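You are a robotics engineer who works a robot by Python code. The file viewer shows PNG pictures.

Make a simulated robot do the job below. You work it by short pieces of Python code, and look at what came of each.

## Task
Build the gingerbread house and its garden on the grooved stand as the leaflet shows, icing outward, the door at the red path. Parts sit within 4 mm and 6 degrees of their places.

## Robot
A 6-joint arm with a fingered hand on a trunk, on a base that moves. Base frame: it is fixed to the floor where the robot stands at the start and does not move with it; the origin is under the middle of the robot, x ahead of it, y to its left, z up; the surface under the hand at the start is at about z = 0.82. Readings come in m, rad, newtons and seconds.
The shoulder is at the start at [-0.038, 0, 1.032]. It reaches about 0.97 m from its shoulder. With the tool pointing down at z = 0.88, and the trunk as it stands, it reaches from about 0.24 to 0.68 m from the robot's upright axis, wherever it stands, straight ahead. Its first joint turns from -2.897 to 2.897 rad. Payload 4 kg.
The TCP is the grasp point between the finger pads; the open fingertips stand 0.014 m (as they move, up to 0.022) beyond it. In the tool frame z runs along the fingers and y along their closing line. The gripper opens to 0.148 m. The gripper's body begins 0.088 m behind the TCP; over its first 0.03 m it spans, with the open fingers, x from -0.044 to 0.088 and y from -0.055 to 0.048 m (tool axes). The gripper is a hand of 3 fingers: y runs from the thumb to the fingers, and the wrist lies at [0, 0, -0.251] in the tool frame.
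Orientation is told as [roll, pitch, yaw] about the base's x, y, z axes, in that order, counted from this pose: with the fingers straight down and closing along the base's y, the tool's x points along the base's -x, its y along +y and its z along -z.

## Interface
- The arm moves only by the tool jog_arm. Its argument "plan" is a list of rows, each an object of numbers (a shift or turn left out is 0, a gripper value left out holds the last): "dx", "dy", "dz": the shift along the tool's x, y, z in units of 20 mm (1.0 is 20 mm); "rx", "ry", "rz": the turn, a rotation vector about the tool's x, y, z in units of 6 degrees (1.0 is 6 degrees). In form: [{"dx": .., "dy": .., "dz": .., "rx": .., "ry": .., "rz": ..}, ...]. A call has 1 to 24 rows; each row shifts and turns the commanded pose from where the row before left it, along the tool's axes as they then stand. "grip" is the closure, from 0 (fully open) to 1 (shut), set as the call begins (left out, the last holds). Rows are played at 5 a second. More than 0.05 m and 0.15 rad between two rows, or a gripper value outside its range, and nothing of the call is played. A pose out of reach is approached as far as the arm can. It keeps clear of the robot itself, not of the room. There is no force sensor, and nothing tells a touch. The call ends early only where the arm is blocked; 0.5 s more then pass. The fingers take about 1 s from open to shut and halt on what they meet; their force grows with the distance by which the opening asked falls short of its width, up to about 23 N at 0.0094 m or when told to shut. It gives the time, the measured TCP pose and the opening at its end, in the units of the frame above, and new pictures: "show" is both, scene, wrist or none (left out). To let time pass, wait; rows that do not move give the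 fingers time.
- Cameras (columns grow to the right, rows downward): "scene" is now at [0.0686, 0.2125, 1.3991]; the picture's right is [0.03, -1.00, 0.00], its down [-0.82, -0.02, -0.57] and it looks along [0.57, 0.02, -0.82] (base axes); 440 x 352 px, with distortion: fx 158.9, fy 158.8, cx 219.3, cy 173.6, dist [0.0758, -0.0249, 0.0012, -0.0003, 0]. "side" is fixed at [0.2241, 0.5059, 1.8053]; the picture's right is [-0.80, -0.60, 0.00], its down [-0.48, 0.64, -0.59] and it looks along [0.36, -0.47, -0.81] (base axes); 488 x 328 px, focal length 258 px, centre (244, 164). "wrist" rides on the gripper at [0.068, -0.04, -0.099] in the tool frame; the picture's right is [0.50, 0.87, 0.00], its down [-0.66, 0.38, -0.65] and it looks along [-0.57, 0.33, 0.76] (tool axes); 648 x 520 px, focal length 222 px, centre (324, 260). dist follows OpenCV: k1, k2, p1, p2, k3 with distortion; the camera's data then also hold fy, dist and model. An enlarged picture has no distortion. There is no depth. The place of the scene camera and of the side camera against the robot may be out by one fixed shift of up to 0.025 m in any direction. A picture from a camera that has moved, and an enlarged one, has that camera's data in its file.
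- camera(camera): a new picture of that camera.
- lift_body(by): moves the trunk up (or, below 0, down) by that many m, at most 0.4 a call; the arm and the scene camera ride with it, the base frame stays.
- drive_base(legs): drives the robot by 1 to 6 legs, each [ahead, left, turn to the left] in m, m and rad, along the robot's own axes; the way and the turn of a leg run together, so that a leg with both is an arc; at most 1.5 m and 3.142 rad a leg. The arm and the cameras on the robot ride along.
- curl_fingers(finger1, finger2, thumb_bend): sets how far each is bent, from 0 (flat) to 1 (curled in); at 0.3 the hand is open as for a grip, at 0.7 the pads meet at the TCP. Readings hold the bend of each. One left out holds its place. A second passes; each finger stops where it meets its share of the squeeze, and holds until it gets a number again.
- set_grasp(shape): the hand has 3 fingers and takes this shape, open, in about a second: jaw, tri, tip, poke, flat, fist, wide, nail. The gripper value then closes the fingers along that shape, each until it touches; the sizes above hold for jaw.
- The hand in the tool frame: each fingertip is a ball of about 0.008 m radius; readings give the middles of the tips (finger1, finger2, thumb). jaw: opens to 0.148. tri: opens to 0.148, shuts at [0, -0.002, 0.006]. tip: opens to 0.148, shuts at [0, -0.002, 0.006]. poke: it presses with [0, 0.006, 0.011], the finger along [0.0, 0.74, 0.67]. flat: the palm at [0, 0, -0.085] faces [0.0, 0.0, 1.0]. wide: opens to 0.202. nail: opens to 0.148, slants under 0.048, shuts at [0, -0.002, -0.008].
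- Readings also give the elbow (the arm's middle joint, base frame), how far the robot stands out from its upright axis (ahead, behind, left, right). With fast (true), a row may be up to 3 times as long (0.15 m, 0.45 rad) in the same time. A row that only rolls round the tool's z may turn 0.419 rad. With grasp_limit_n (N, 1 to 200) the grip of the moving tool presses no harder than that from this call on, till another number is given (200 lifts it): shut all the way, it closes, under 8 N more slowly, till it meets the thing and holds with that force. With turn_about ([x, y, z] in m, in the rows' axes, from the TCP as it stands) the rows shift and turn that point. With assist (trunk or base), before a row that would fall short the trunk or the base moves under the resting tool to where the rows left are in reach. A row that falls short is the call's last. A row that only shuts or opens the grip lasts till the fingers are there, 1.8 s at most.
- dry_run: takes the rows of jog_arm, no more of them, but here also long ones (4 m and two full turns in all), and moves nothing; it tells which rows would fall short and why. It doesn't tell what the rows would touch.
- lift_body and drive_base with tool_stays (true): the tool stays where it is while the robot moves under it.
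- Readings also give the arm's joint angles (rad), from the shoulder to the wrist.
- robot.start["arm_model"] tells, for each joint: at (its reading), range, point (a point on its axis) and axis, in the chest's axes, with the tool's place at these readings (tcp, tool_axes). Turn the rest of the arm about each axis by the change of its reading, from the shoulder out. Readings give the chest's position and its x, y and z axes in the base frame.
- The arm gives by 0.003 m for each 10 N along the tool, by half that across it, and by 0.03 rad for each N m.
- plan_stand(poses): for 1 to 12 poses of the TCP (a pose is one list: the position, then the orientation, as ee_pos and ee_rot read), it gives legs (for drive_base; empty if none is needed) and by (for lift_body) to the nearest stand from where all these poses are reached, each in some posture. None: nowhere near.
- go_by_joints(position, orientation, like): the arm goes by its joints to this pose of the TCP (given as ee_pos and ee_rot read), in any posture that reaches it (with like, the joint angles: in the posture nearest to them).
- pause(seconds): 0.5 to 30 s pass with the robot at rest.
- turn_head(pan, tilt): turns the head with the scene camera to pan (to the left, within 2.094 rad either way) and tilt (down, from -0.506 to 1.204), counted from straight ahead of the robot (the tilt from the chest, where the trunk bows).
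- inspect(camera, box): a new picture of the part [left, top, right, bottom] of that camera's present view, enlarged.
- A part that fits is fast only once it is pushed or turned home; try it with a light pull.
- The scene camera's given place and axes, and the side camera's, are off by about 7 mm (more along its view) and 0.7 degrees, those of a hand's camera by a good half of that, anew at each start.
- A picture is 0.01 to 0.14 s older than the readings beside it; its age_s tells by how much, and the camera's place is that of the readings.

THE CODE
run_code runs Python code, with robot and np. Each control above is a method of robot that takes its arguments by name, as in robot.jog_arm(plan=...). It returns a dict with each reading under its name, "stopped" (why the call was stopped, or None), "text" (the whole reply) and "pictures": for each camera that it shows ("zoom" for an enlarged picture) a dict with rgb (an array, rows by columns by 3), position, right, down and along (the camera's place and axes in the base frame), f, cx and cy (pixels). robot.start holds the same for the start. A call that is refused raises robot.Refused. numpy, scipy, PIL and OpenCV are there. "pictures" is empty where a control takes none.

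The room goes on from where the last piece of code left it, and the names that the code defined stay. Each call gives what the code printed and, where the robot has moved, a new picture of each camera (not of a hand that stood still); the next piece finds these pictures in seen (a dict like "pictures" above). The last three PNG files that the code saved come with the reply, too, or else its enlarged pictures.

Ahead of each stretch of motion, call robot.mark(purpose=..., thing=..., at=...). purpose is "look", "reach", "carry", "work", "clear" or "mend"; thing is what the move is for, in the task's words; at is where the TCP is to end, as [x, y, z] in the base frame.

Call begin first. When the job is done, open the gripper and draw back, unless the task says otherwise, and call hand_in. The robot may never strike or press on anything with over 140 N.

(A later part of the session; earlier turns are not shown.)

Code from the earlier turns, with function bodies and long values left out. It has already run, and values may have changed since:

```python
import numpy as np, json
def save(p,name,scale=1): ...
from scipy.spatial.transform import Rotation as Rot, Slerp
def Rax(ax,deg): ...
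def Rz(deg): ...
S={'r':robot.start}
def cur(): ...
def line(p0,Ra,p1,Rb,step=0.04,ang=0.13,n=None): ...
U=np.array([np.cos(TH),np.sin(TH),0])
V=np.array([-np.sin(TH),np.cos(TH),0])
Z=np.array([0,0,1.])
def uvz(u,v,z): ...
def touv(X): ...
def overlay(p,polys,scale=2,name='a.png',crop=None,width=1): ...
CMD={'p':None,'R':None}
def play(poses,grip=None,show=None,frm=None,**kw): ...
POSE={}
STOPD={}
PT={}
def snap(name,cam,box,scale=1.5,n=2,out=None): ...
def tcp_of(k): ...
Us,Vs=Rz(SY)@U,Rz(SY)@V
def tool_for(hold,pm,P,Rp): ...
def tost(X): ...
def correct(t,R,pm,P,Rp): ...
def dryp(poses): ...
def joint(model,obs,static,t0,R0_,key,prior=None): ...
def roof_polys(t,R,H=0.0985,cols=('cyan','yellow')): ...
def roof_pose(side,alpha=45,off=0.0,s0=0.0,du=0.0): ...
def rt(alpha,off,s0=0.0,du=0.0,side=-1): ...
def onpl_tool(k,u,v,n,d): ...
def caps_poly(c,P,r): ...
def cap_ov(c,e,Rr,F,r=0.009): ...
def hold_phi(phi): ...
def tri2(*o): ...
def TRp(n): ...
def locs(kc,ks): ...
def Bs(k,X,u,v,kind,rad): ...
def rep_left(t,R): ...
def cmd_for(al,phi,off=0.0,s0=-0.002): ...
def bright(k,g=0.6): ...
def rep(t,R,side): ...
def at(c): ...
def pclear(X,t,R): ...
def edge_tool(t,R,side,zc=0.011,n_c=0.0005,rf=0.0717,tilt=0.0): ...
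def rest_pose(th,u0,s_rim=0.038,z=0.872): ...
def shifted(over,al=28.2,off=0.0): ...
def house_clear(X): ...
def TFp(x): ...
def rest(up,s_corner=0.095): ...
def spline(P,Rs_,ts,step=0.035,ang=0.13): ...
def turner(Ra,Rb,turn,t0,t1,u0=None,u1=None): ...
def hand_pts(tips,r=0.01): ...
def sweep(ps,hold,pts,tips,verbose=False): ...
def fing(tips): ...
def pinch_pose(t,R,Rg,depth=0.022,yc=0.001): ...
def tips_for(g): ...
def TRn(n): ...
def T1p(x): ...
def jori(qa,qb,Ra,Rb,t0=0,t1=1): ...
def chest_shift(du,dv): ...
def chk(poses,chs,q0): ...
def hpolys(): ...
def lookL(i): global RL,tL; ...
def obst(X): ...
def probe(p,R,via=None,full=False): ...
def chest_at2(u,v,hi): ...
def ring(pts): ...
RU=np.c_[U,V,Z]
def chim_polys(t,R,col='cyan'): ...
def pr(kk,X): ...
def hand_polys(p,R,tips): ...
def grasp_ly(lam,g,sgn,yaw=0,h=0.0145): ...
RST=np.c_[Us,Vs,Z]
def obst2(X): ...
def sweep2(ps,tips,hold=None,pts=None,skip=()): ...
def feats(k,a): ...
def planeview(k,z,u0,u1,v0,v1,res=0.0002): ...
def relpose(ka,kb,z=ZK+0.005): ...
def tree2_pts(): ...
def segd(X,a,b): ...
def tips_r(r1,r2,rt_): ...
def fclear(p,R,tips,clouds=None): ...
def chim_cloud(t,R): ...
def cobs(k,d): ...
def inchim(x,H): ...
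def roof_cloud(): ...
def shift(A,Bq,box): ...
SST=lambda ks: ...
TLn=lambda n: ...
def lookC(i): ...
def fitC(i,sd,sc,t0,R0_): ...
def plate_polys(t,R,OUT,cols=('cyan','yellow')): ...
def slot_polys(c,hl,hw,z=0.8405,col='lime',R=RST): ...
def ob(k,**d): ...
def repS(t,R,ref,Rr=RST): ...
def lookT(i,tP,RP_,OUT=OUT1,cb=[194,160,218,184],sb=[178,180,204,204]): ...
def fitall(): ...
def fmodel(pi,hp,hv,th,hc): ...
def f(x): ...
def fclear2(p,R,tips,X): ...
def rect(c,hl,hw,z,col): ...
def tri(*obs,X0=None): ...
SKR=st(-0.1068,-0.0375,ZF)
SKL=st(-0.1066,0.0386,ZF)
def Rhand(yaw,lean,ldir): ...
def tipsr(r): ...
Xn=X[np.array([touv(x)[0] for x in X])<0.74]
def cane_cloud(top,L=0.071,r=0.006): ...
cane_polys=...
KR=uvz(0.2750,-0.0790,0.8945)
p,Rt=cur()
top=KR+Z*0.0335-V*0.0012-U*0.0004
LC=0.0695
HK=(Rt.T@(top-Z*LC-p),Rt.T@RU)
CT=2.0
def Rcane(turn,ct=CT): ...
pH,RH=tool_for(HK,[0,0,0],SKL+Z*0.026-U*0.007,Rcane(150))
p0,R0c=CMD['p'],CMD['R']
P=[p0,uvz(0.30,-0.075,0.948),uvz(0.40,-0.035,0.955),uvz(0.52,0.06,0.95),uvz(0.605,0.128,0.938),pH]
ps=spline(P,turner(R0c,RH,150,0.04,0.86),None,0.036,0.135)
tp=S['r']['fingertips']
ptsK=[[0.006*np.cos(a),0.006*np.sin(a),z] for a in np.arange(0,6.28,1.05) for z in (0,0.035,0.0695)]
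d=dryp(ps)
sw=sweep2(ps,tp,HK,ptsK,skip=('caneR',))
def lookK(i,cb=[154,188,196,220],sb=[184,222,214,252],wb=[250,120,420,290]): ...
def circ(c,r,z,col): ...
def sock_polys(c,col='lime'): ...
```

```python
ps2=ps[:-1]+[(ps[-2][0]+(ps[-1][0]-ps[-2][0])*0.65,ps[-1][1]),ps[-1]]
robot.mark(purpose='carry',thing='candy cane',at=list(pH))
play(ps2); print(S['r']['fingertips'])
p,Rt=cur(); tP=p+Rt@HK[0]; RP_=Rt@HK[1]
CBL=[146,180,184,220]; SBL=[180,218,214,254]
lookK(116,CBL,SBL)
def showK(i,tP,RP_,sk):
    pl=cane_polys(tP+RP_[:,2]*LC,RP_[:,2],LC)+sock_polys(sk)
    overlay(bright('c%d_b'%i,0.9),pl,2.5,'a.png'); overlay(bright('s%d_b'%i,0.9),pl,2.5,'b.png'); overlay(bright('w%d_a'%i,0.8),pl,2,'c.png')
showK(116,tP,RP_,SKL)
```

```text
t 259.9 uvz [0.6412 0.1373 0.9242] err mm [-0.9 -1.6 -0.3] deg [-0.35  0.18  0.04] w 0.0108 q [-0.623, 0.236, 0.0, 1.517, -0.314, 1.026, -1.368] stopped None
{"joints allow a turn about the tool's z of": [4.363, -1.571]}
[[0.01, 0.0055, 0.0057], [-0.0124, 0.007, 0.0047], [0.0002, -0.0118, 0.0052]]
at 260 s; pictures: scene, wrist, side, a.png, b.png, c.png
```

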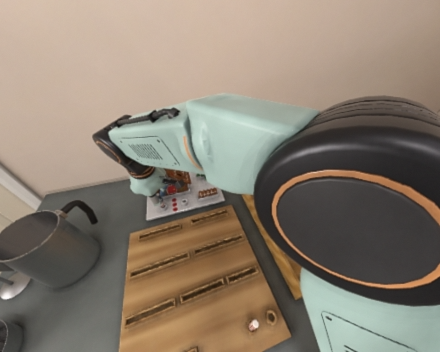

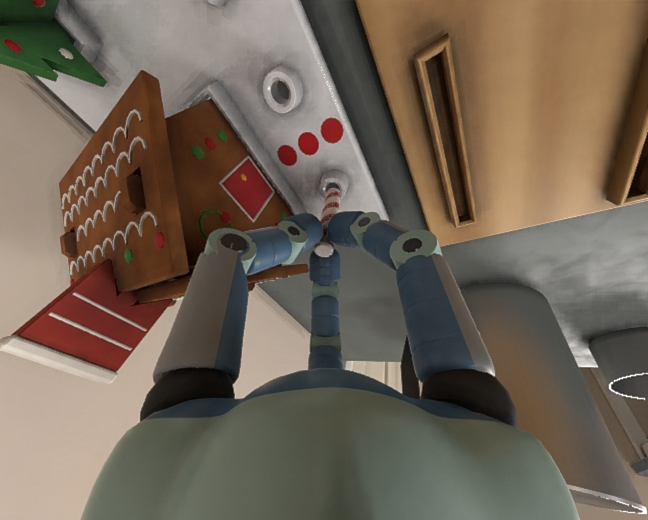

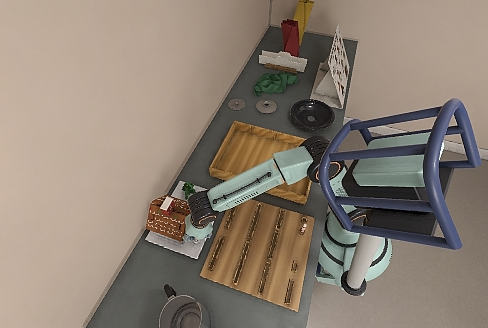

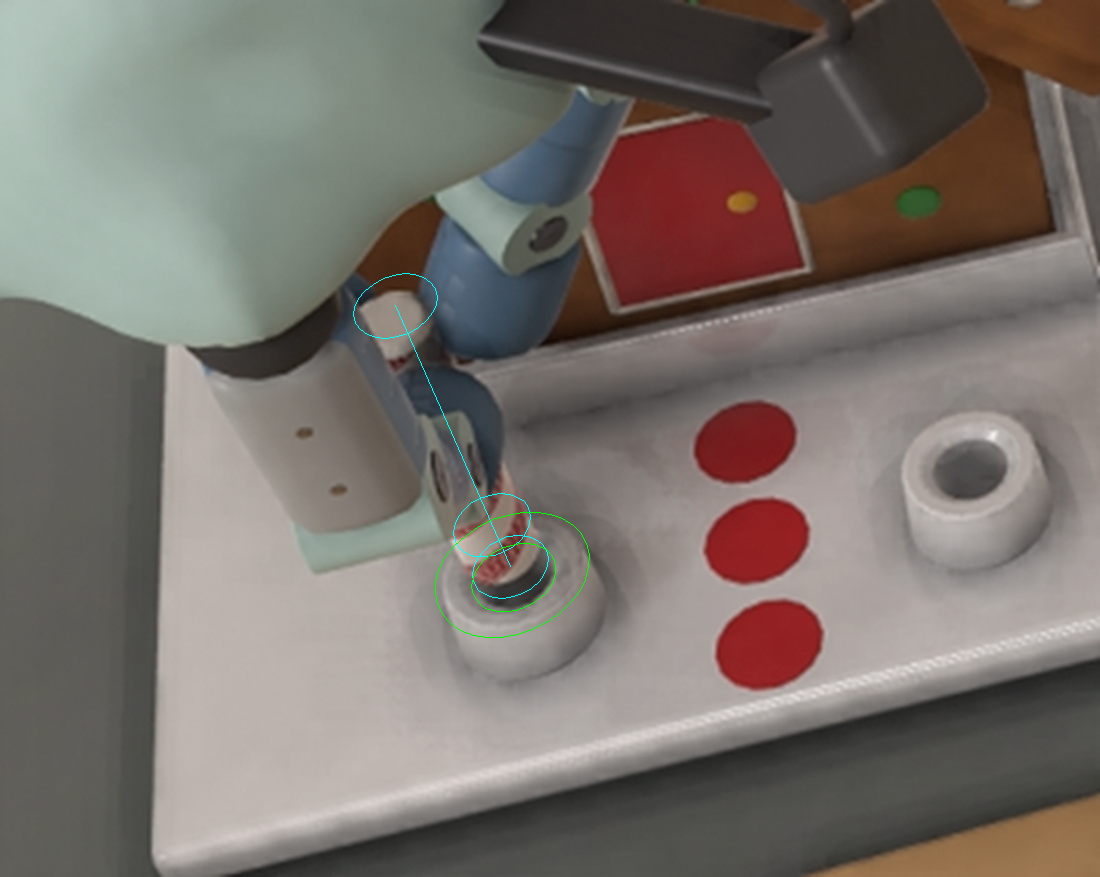

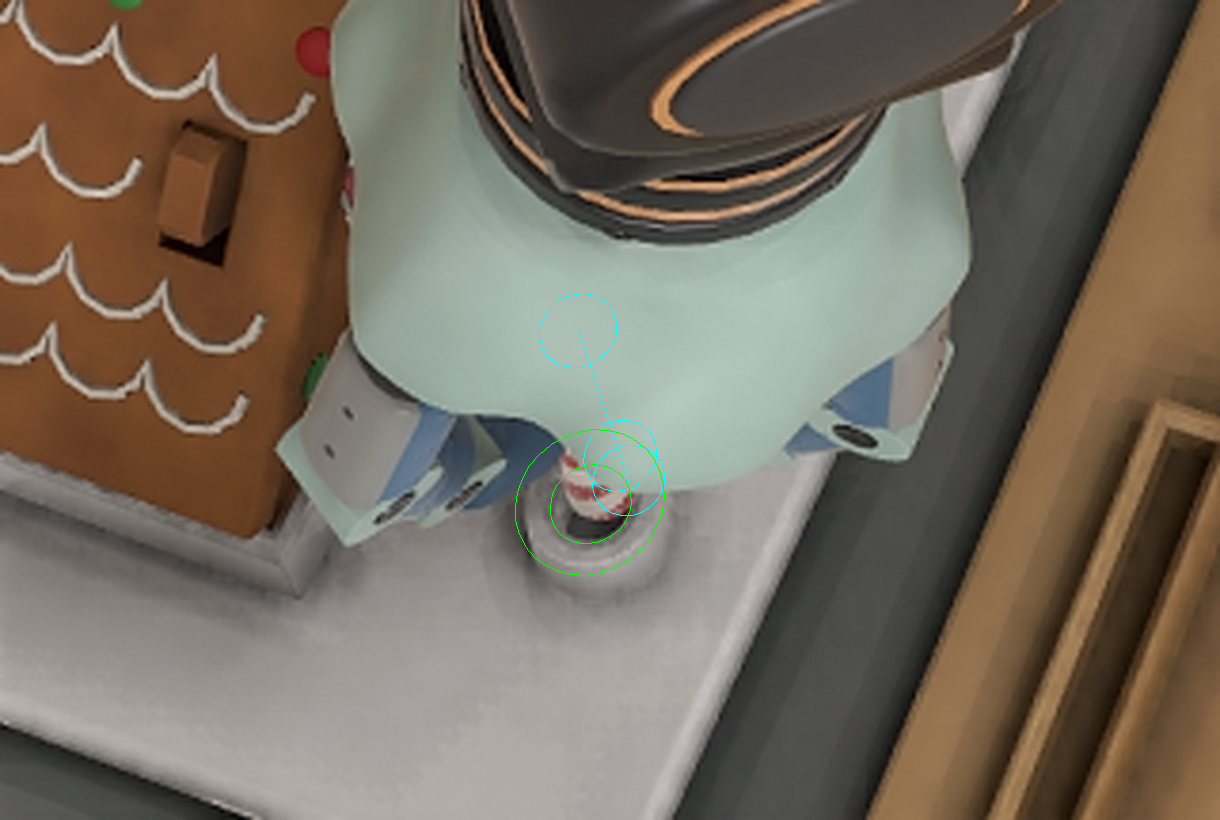

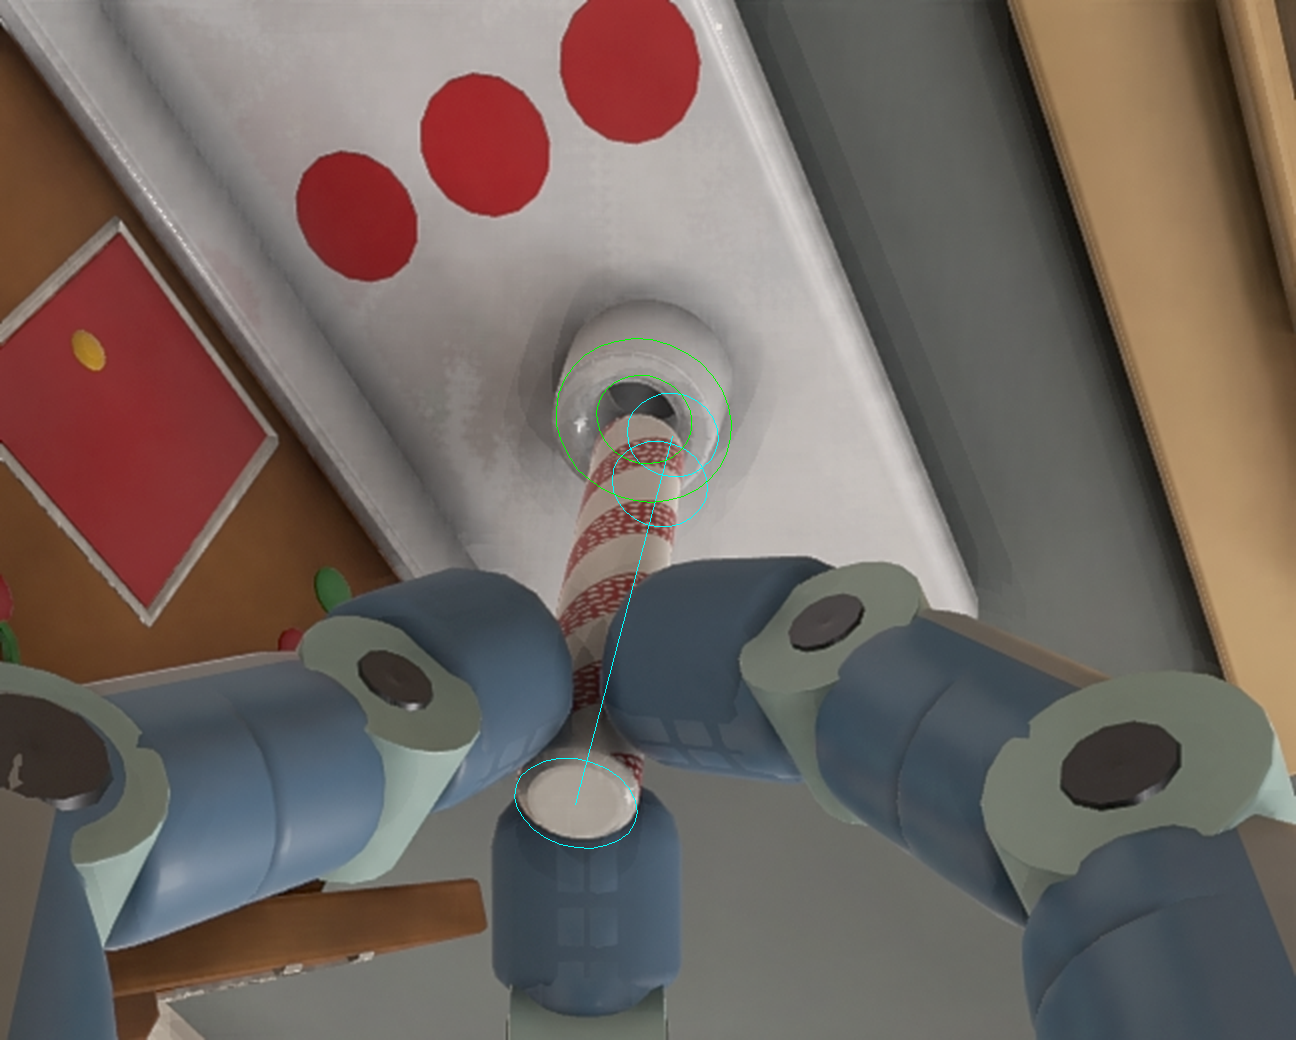

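```python
print([k for k in PT if 'dot' in k.lower() or 'red' in k.lower() or 'path' in k.lower()])
for n,a,b in (('p1',(522,335),(492,222)),('p2',(536,453),(630,270)),('p3',(551,578),(768,320))):
    PT[n],e=tri(('c115_b',a),('s115_b',b),X0=SKL); print(n,(tost(PT[n])*1000).round(1),e)
PT['hL'],e=tri(('c115_b',(246,497)),('s115_b',(534,494)),X0=SKL); print((tost(PT['hL'])*1000).round(1),e)
PT['hR'],e=tri(('c115_b',(794,370)),('s115_b',(761,14)),X0=SKL); print((tost(PT['hR'])*1000).round(1),e)
MK={'b':np.array([0,0,0.0015]),'t':np.array([0,0,LC])}
obs=ob('c116_b',b=(501,553),t=(392,317))+ob('s116_b',b=(599,485))+ob('w116_a',b=(641,455),t=(579,799))
stat=[('w116_a','p1',356,216),('w116_a','p2',485,144),('w116_a','p3',630,66)]
t,R=joint(MK,obs,stat,tP,RP_,('wrist',POSE['w116_a']['stop']),prior=np.array([1,1,1,1,1,.001]))
def repK(t,R,sk): print('bottom off mm',((tost(t)-tost(sk))*1000).round(1),'lean towards u,v deg',np.degrees(R[:,2]@RST)[:2].round(1))
repK(t,R,SKL); repK(tP,RP_,SKL); showK(116,t,R,SKL)
```

```text
['d_redL', 'd_redR', 'rR_redR', 'red1', 'red2', 'red3', 'rL_redR']
p1 [-79.9   0.7 828.1] [-0.2  0.3 -0.1 -0.3]
p2 [-102.     0.6  828.5] [-0.1  0.2 -0.1 -0.2]
p3 [-123.9    0.6  828.4] [-0.1  0.2 -0.1 -0.3]
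[-106.9   38.5  840.2] [-0.1  0.1 -0.  -0.1]
[-106.8  -37.5  839.9] [ 0.2 -0.4  0.1  0.4]
res [1.  1.6 1.3 0.2 0.7 0.4 0.7 0.8] stop [-0.9  0.6 -1.   0.8  1.7  0.3]
bottom off mm [-3.8 -0.4 23.4] lean towards u,v deg [-5.7  0. ]
bottom off mm [-8.1 -2.2 25.7] lean towards u,v deg [-1.8  0.3]
at 260 s; pictures: a.png, b.png, c.png
```

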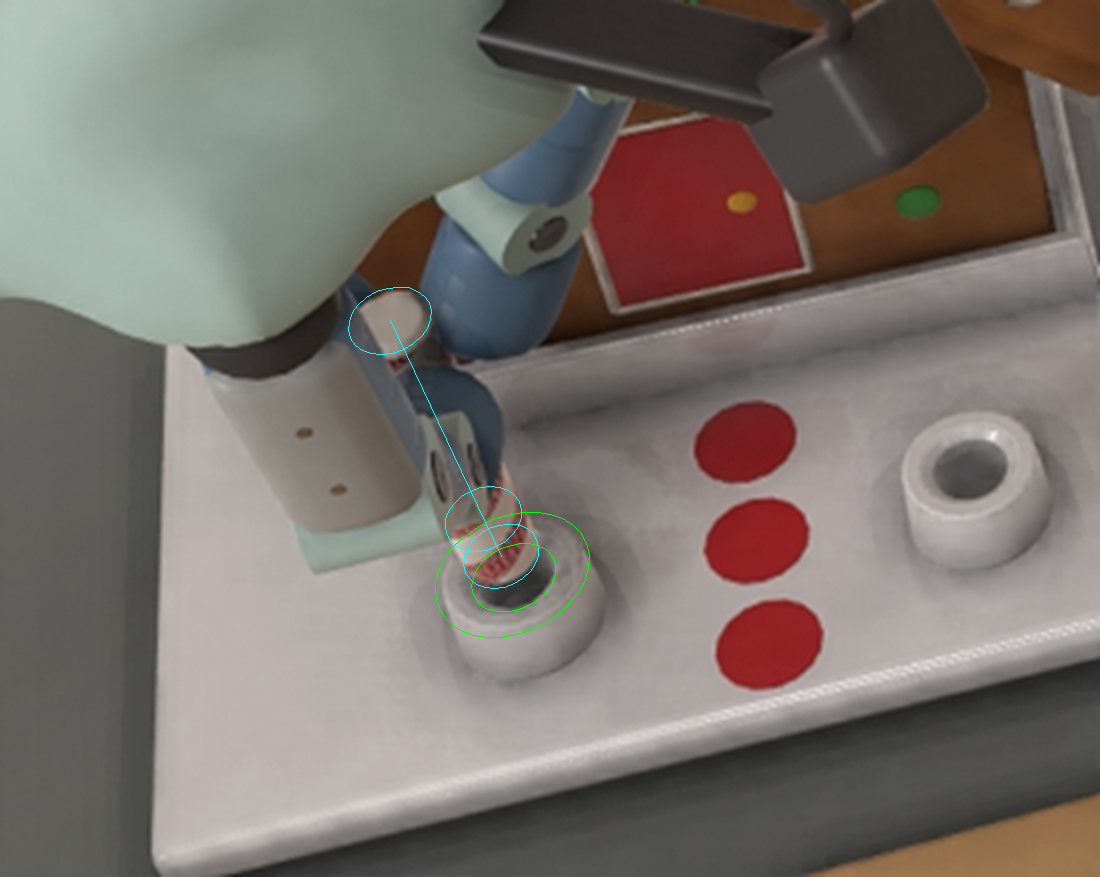

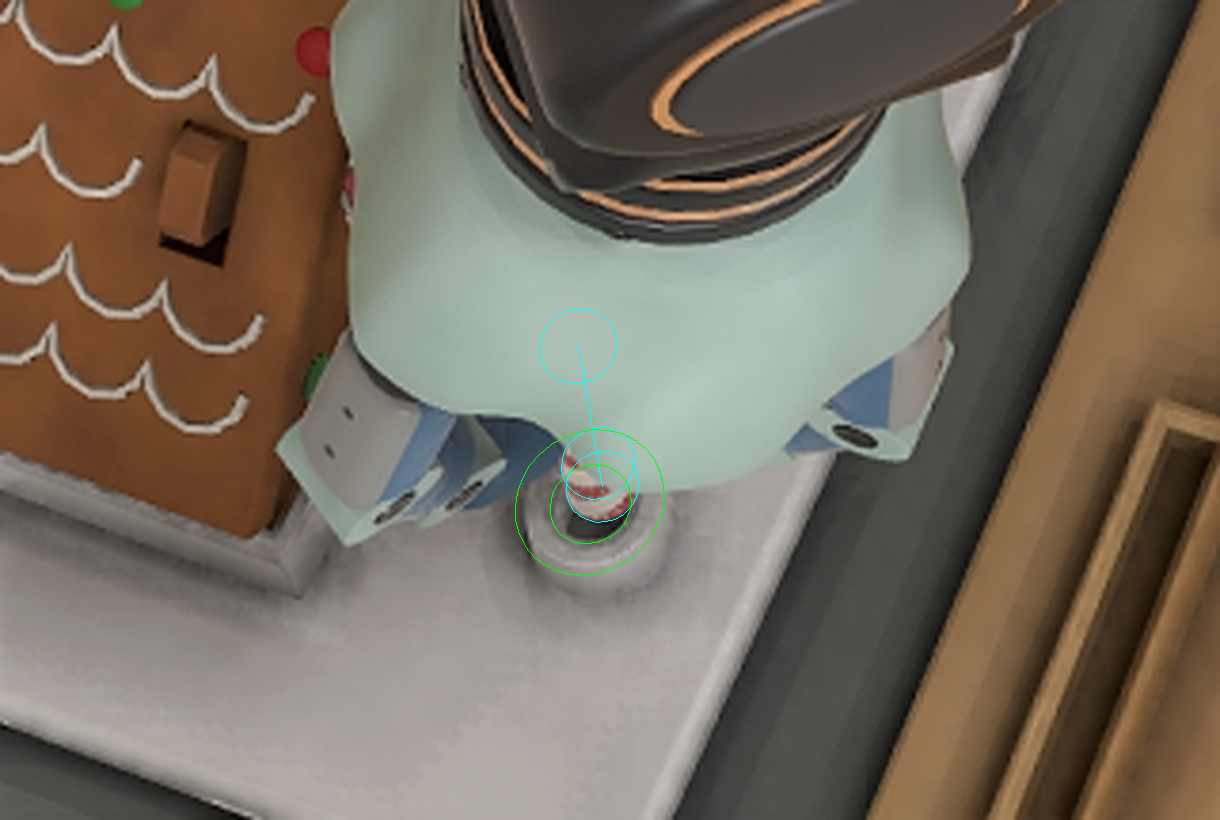

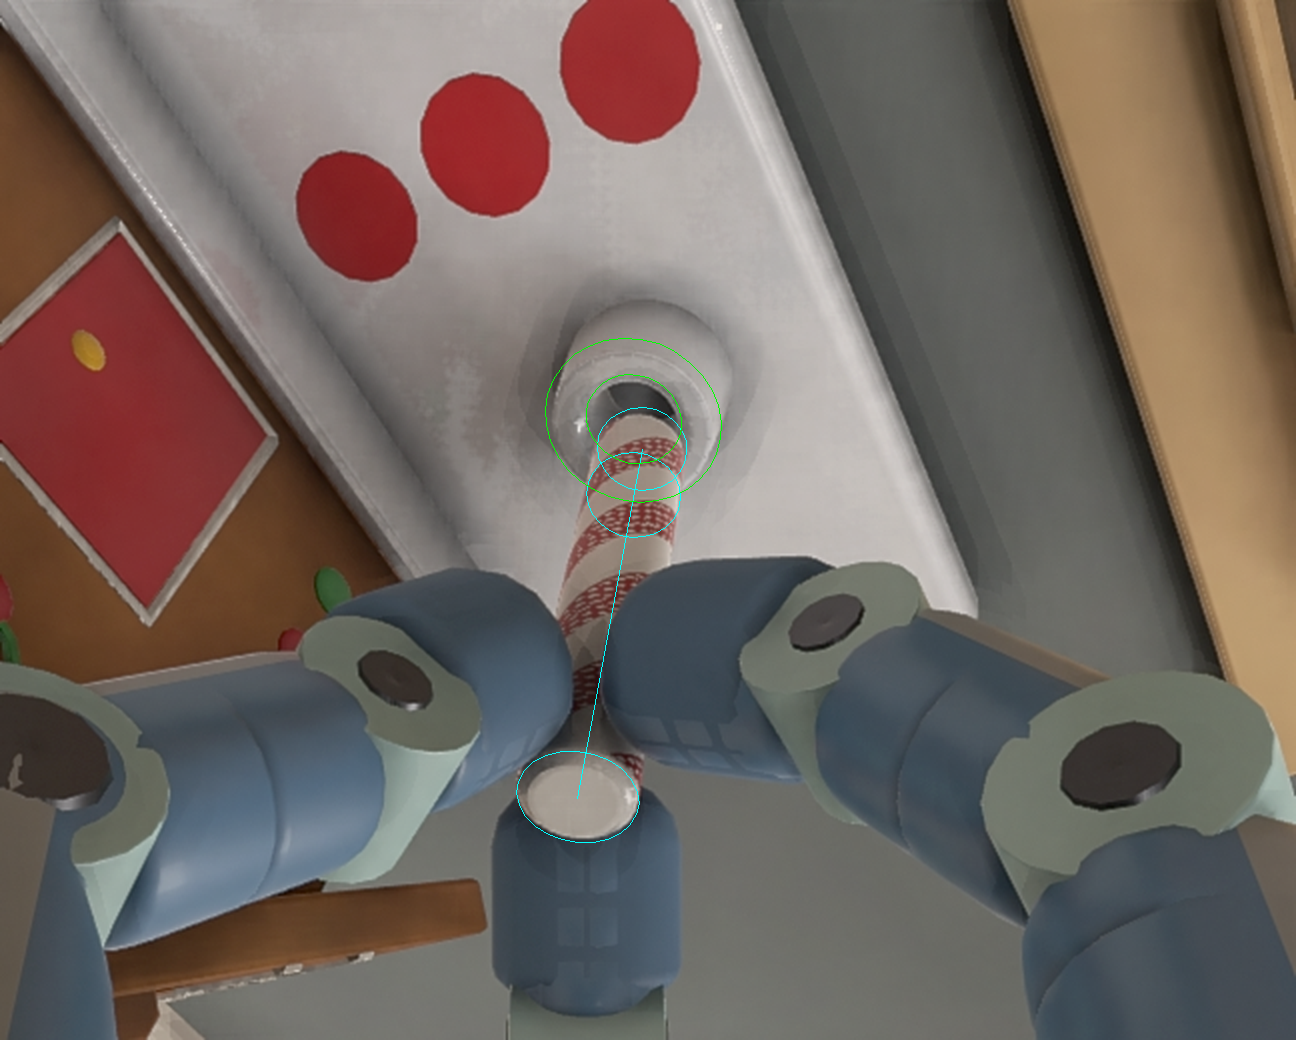

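```python
def aim(R,ct):
    d=Rax(np.cross(Z,-Us),ct)@Z; a=R[:,2]; w=np.cross(a,d); return Rot.from_rotvec(w/np.linalg.norm(w)*np.arccos(np.clip(a@d,-1,1))).as_matrix()@R
tp=S['r']['fingertips']; pw,Rw=tcp_of('w116_a'); dT=pw-CMD['p']; print('true TCP minus command',(touv(dT)*1000).round(1))
RK=aim(R,1.5)
for h in (0.017,0.01,0.002):
    pN,RN=correct(t,R,[0,0,0],SKL+Z*h,RK); print(h,fclear2(pN+dT,RN,tp,Xn),fclear2(pN+dT,RN,tipsr(0.0185),Xn))
pN,RN=correct(t,R,[0,0,0],SKL+Z*0.017-Us*0.0005,RK)
p,Rt=cur(); HKc=(Rt.T@(t-p),Rt.T@R)
if min(fclear2(pN+dT,RN,tp,Xn))>4:
    robot.mark(purpose='carry',thing='candy cane',at=list(pN))
    ps=line(CMD['p'],CMD['R'],pN,RN,n=3); ps.append(ps[-1]); play(ps)
    p,Rt=cur(); tP=p+Rt@HKc[0]; RP_=Rt@HKc[1]; repK(tP,RP_,SKL)
    lookK(117,CBL,SBL); showK(117,tP,RP_,SKL)
```

```text
true TCP minus command [-1.6  0.1 -2.2]
0.017 [39.0, 11.2, 6.5] [46.0, 11.0, 4.2]
0.01 [40.3, 9.4, 7.9] [47.2, 8.6, 4.7]
0.002 [42.2, 8.5, 10.0] [48.9, 7.0, 6.9]
t 260.9 uvz [0.6514 0.139  0.9171] err mm [ 0.6 -0.1 -1.4] deg [-0.16  0.11 -0.1 ] w 0.0108 q [-0.588, 0.297, 0.0, 1.419, -0.239, 1.105, -1.443] stopped None
{"joints allow a turn about the tool's z of": [4.363, -1.571]}
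bottom off mm [ 1.1  1.8 15.9] lean towards u,v deg [-1.6 -0.2]
at 261 s; pictures: scene, wrist, side, a.png, b.png, c.png
```

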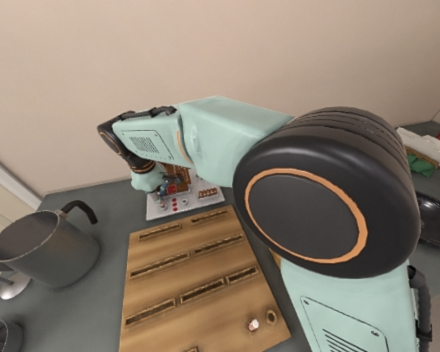

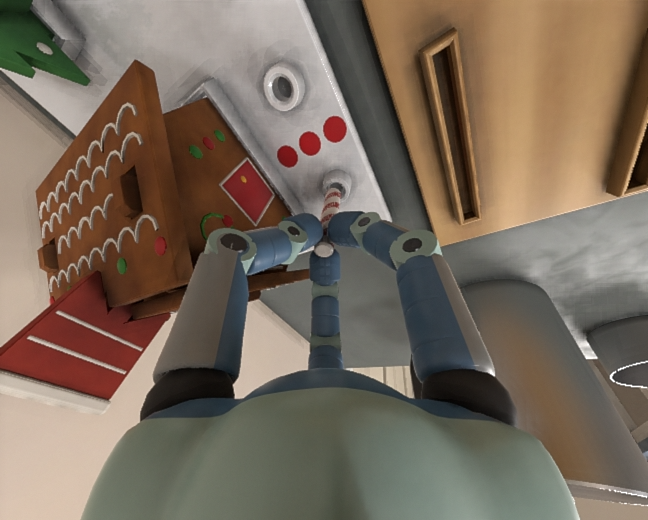

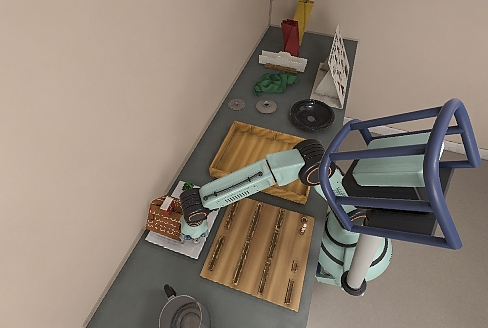

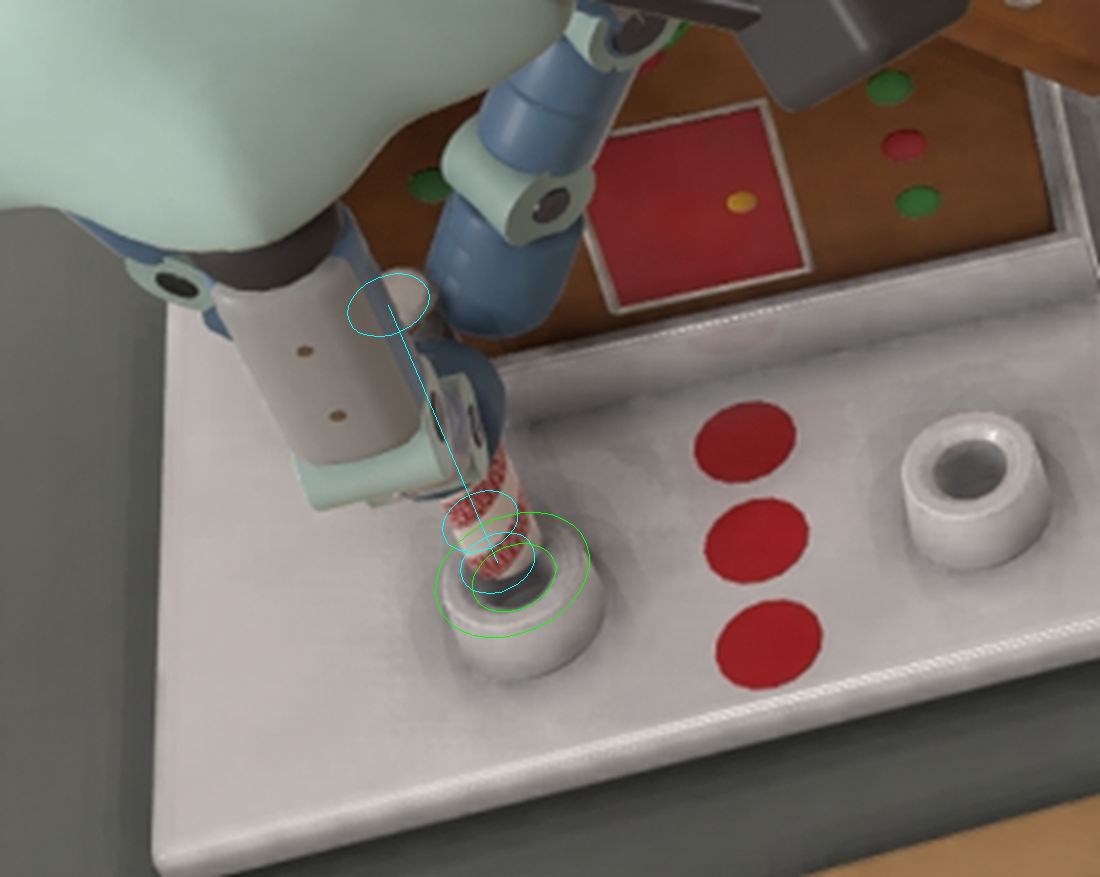

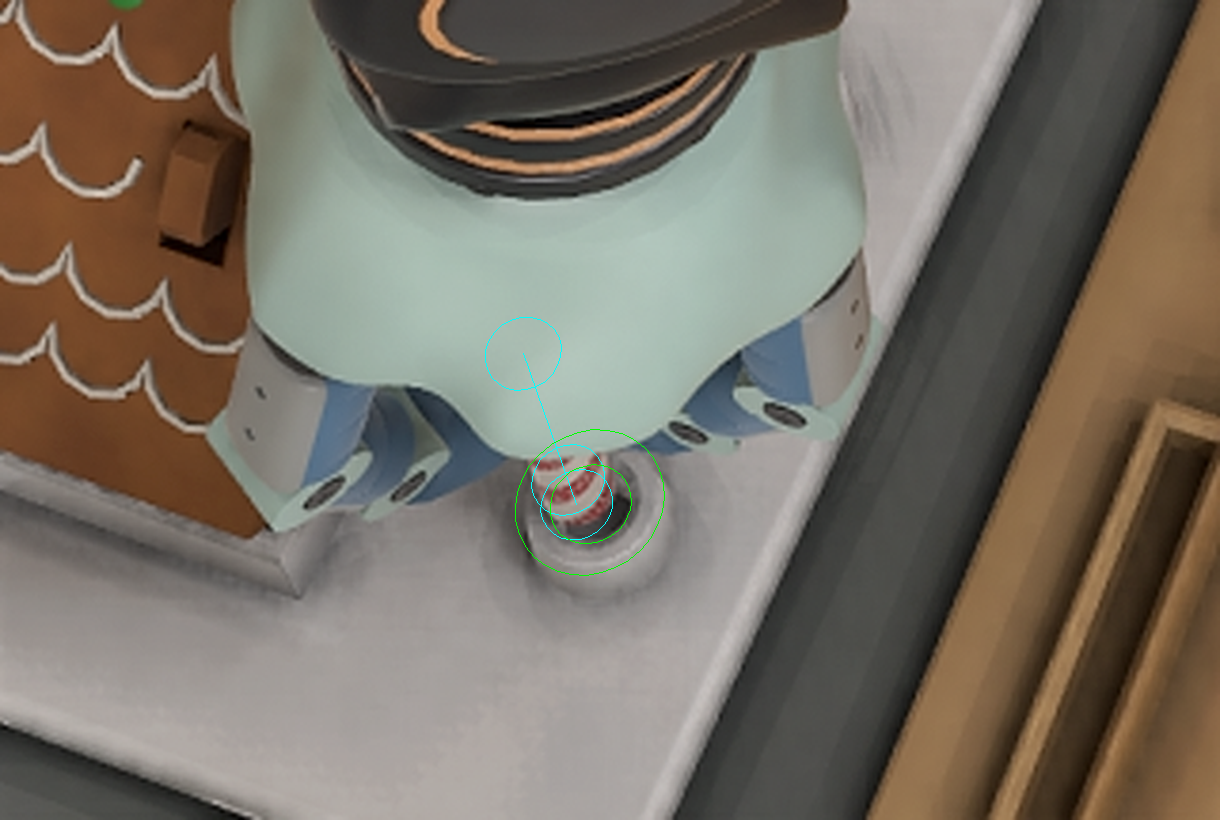

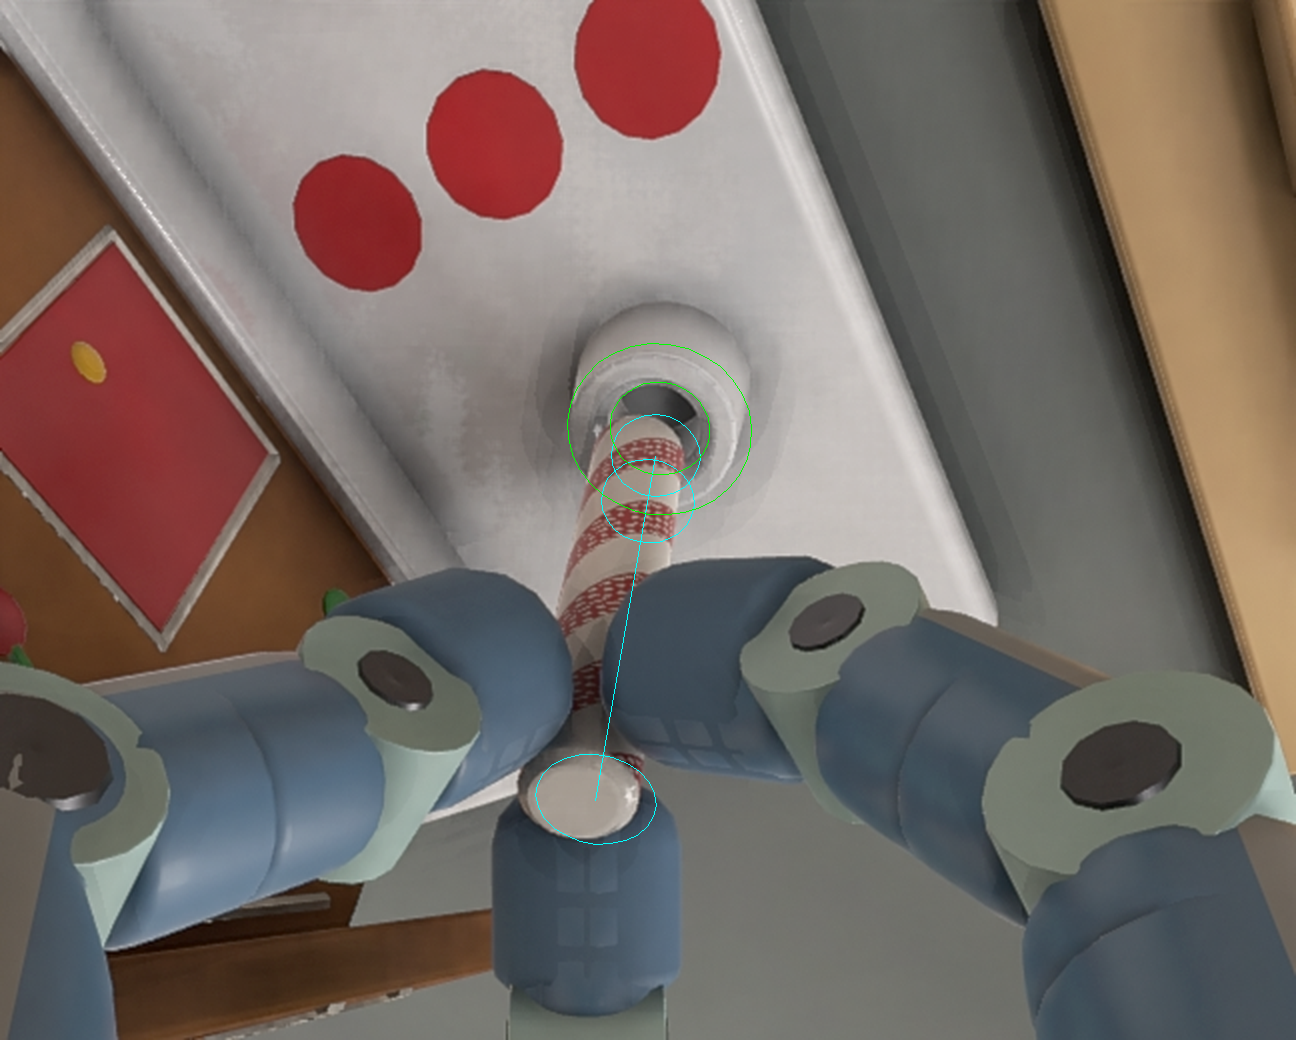

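```python
obs=ob('c117_b',b=(499,547),t=(395,298))+ob('s117_b',b=(577,490))+ob('w117_a',b=(639,456),t=(580,798))
stat=[('w117_a','p1',357,222),('w117_a','p2',494,143),('w117_a','p3',647,57),('w117_a','hL',659,429)]
t,R=joint(MK,obs,stat,tP,RP_,('wrist',POSE['w117_a']['stop']),prior=np.array([1,1,1,1,1,.001]))
repK(t,R,SKL)
pw,Rw=tcp_of('w117_a'); dT=pw-CMD['p']; print((touv(dT)*1000).round(1),fclear2(pw,Rw,tp,Xn))
```

```text
res [1.2 0.2 0.5 0.5 0.1 0.7 0.7 0.9 2.3] stop [-0.6  0.7 -0.3  0.3  0.1  0.3]
bottom off mm [ 1.6  0.4 17.4] lean towards u,v deg [-2.1 -0.1]
[ 0.   0.4 -1.9] [37.9, 10.3, 5.4]
at 261 s; pictures: none, as the robot has not moved
```

```python
RK=aim(R,1.7)
seq=[correct(t,R,[0,0,0],SKL+Z*h+Us*du,RK) for h,du in ((0.0165,-0.0002),(0.0145,-0.0002),(0.012,-0.0001),(0.009,0),(0.006,0),(0.004,0.0001),(0.004,0.0001))]
p,Rt=cur(); HKc=(Rt.T@(t-p),Rt.T@R)
robot.mark(purpose='carry',thing='candy cane',at=list(seq[-1][0]))
play(seq); print(S['r']['fingertips'])
p,Rt=cur(); tP=p+Rt@HKc[0]; RP_=Rt@HKc[1]; repK(tP,RP_,SKL)
lookK(118,CBL,SBL); showK(118,tP,RP_,SKL)
```

```text
t 262.5 uvz [0.6505 0.1387 0.9047] err mm [ 0.7 -0.2 -0.4] deg [0.06 0.24 0.13] w 0.0101 q [-0.583, 0.305, 0.0, 1.445, -0.234, 1.075, -1.443] stopped None
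{"joints allow a turn about the tool's z of": [4.363, -1.571]}
[[0.0083, 0.0052, 0.0059], [-0.0128, 0.0076, 0.0048], [0.0002, -0.0118, 0.0052]]
bottom off mm [-0.   0.2  5. ] lean towards u,v deg [-1.6 -0.2]
at 263 s; pictures: scene, wrist, side, a.png, b.png, c.png
```

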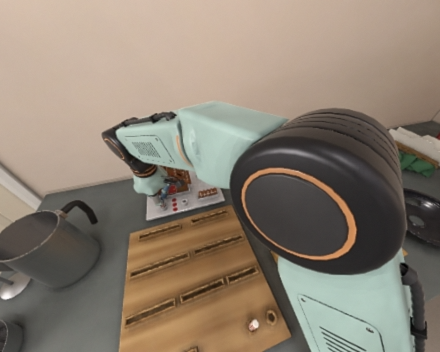

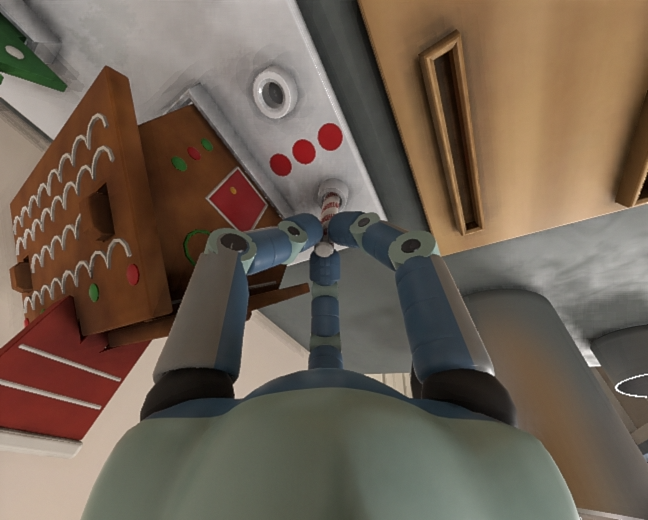

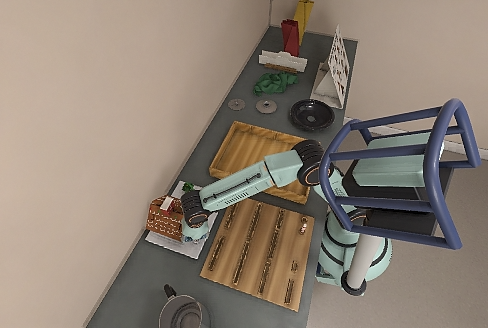

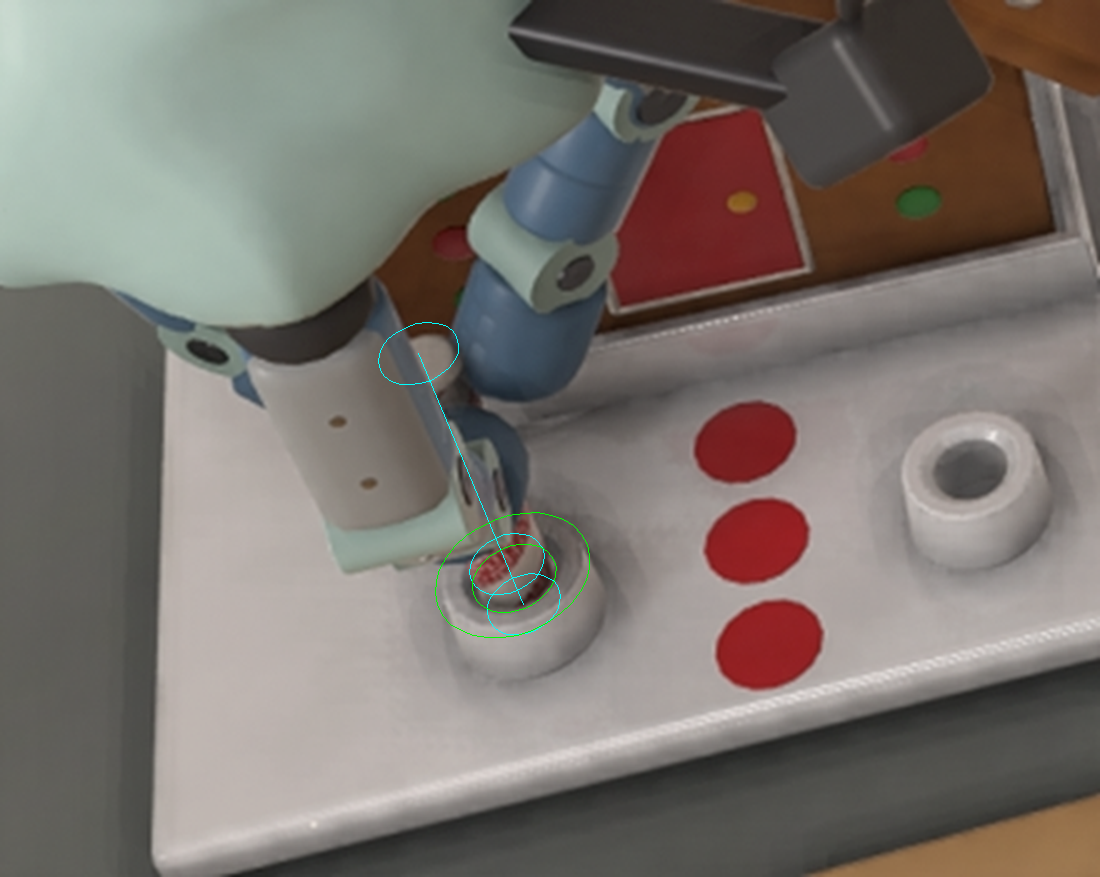

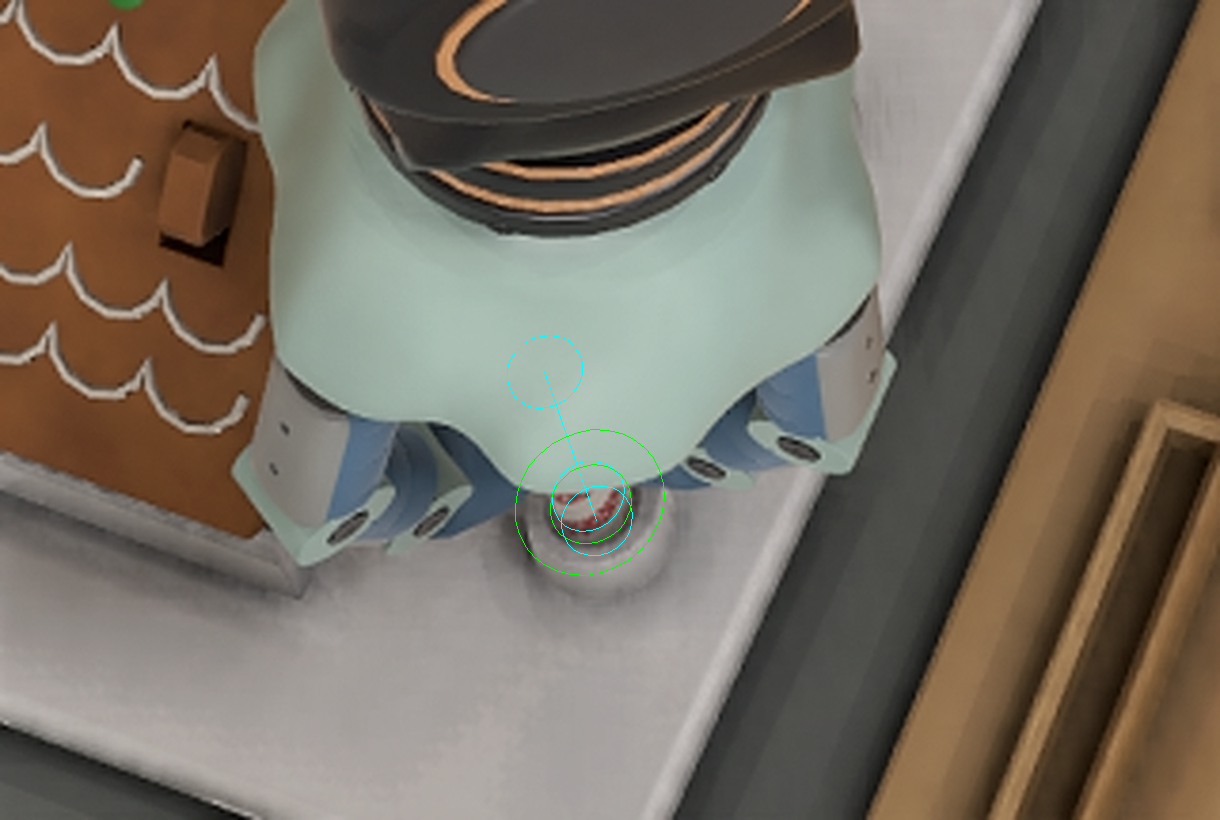

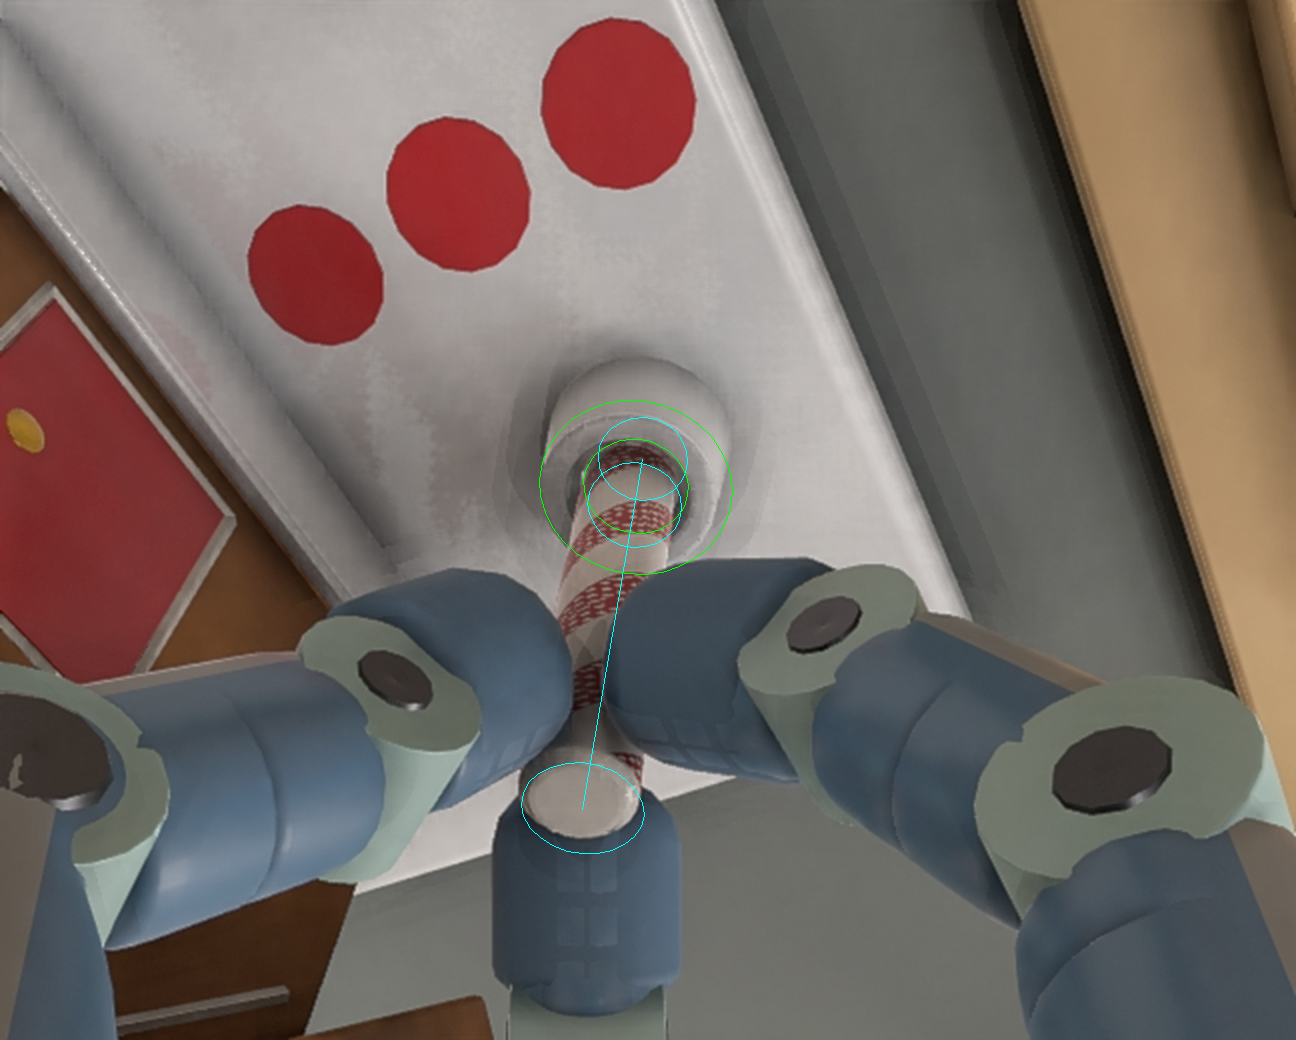

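```python
pN=CMD['p']-Z*0.0036
robot.mark(purpose='carry',thing='candy cane',at=list(pN))
play([(CMD['p']-Z*0.002,CMD['R']),(pN,CMD['R'])])
robot.mark(purpose='clear',thing='candy cane',at=list(pN))
play([(pN,CMD['R'])],grip=0.85); print(S['r']['fingertips'])
lookK(119,CBL,SBL); showK(119,SKL,RST,SKL)
```

```text
t 263.1 uvz [0.65   0.1383 0.9015] err mm [ 0.1 -0.5 -0. ] deg [0.09 0.19 0.13] w 0.0101 q [-0.583, 0.307, 0.0, 1.449, -0.236, 1.068, -1.442] stopped None
{"joints allow a turn about the tool's z of": [4.363, -1.571]}
t 264.2 uvz [0.6498 0.1385 0.8997] err mm [-0.  -0.4 -1.8] deg [0.09 0.19 0.13] w 0.0233 q [-0.583, 0.307, 0.0, 1.45, -0.236, 1.066, -1.442] stopped None
{"joints allow a turn about the tool's z of": [4.363, -1.571]}
[[0.0168, 0.0093, 0.0058], [-0.0161, 0.0089, 0.0047], [-0.0006, -0.0192, 0.0047]]
at 264 s; pictures: scene, wrist, side, a.png, b.png, c.png
```

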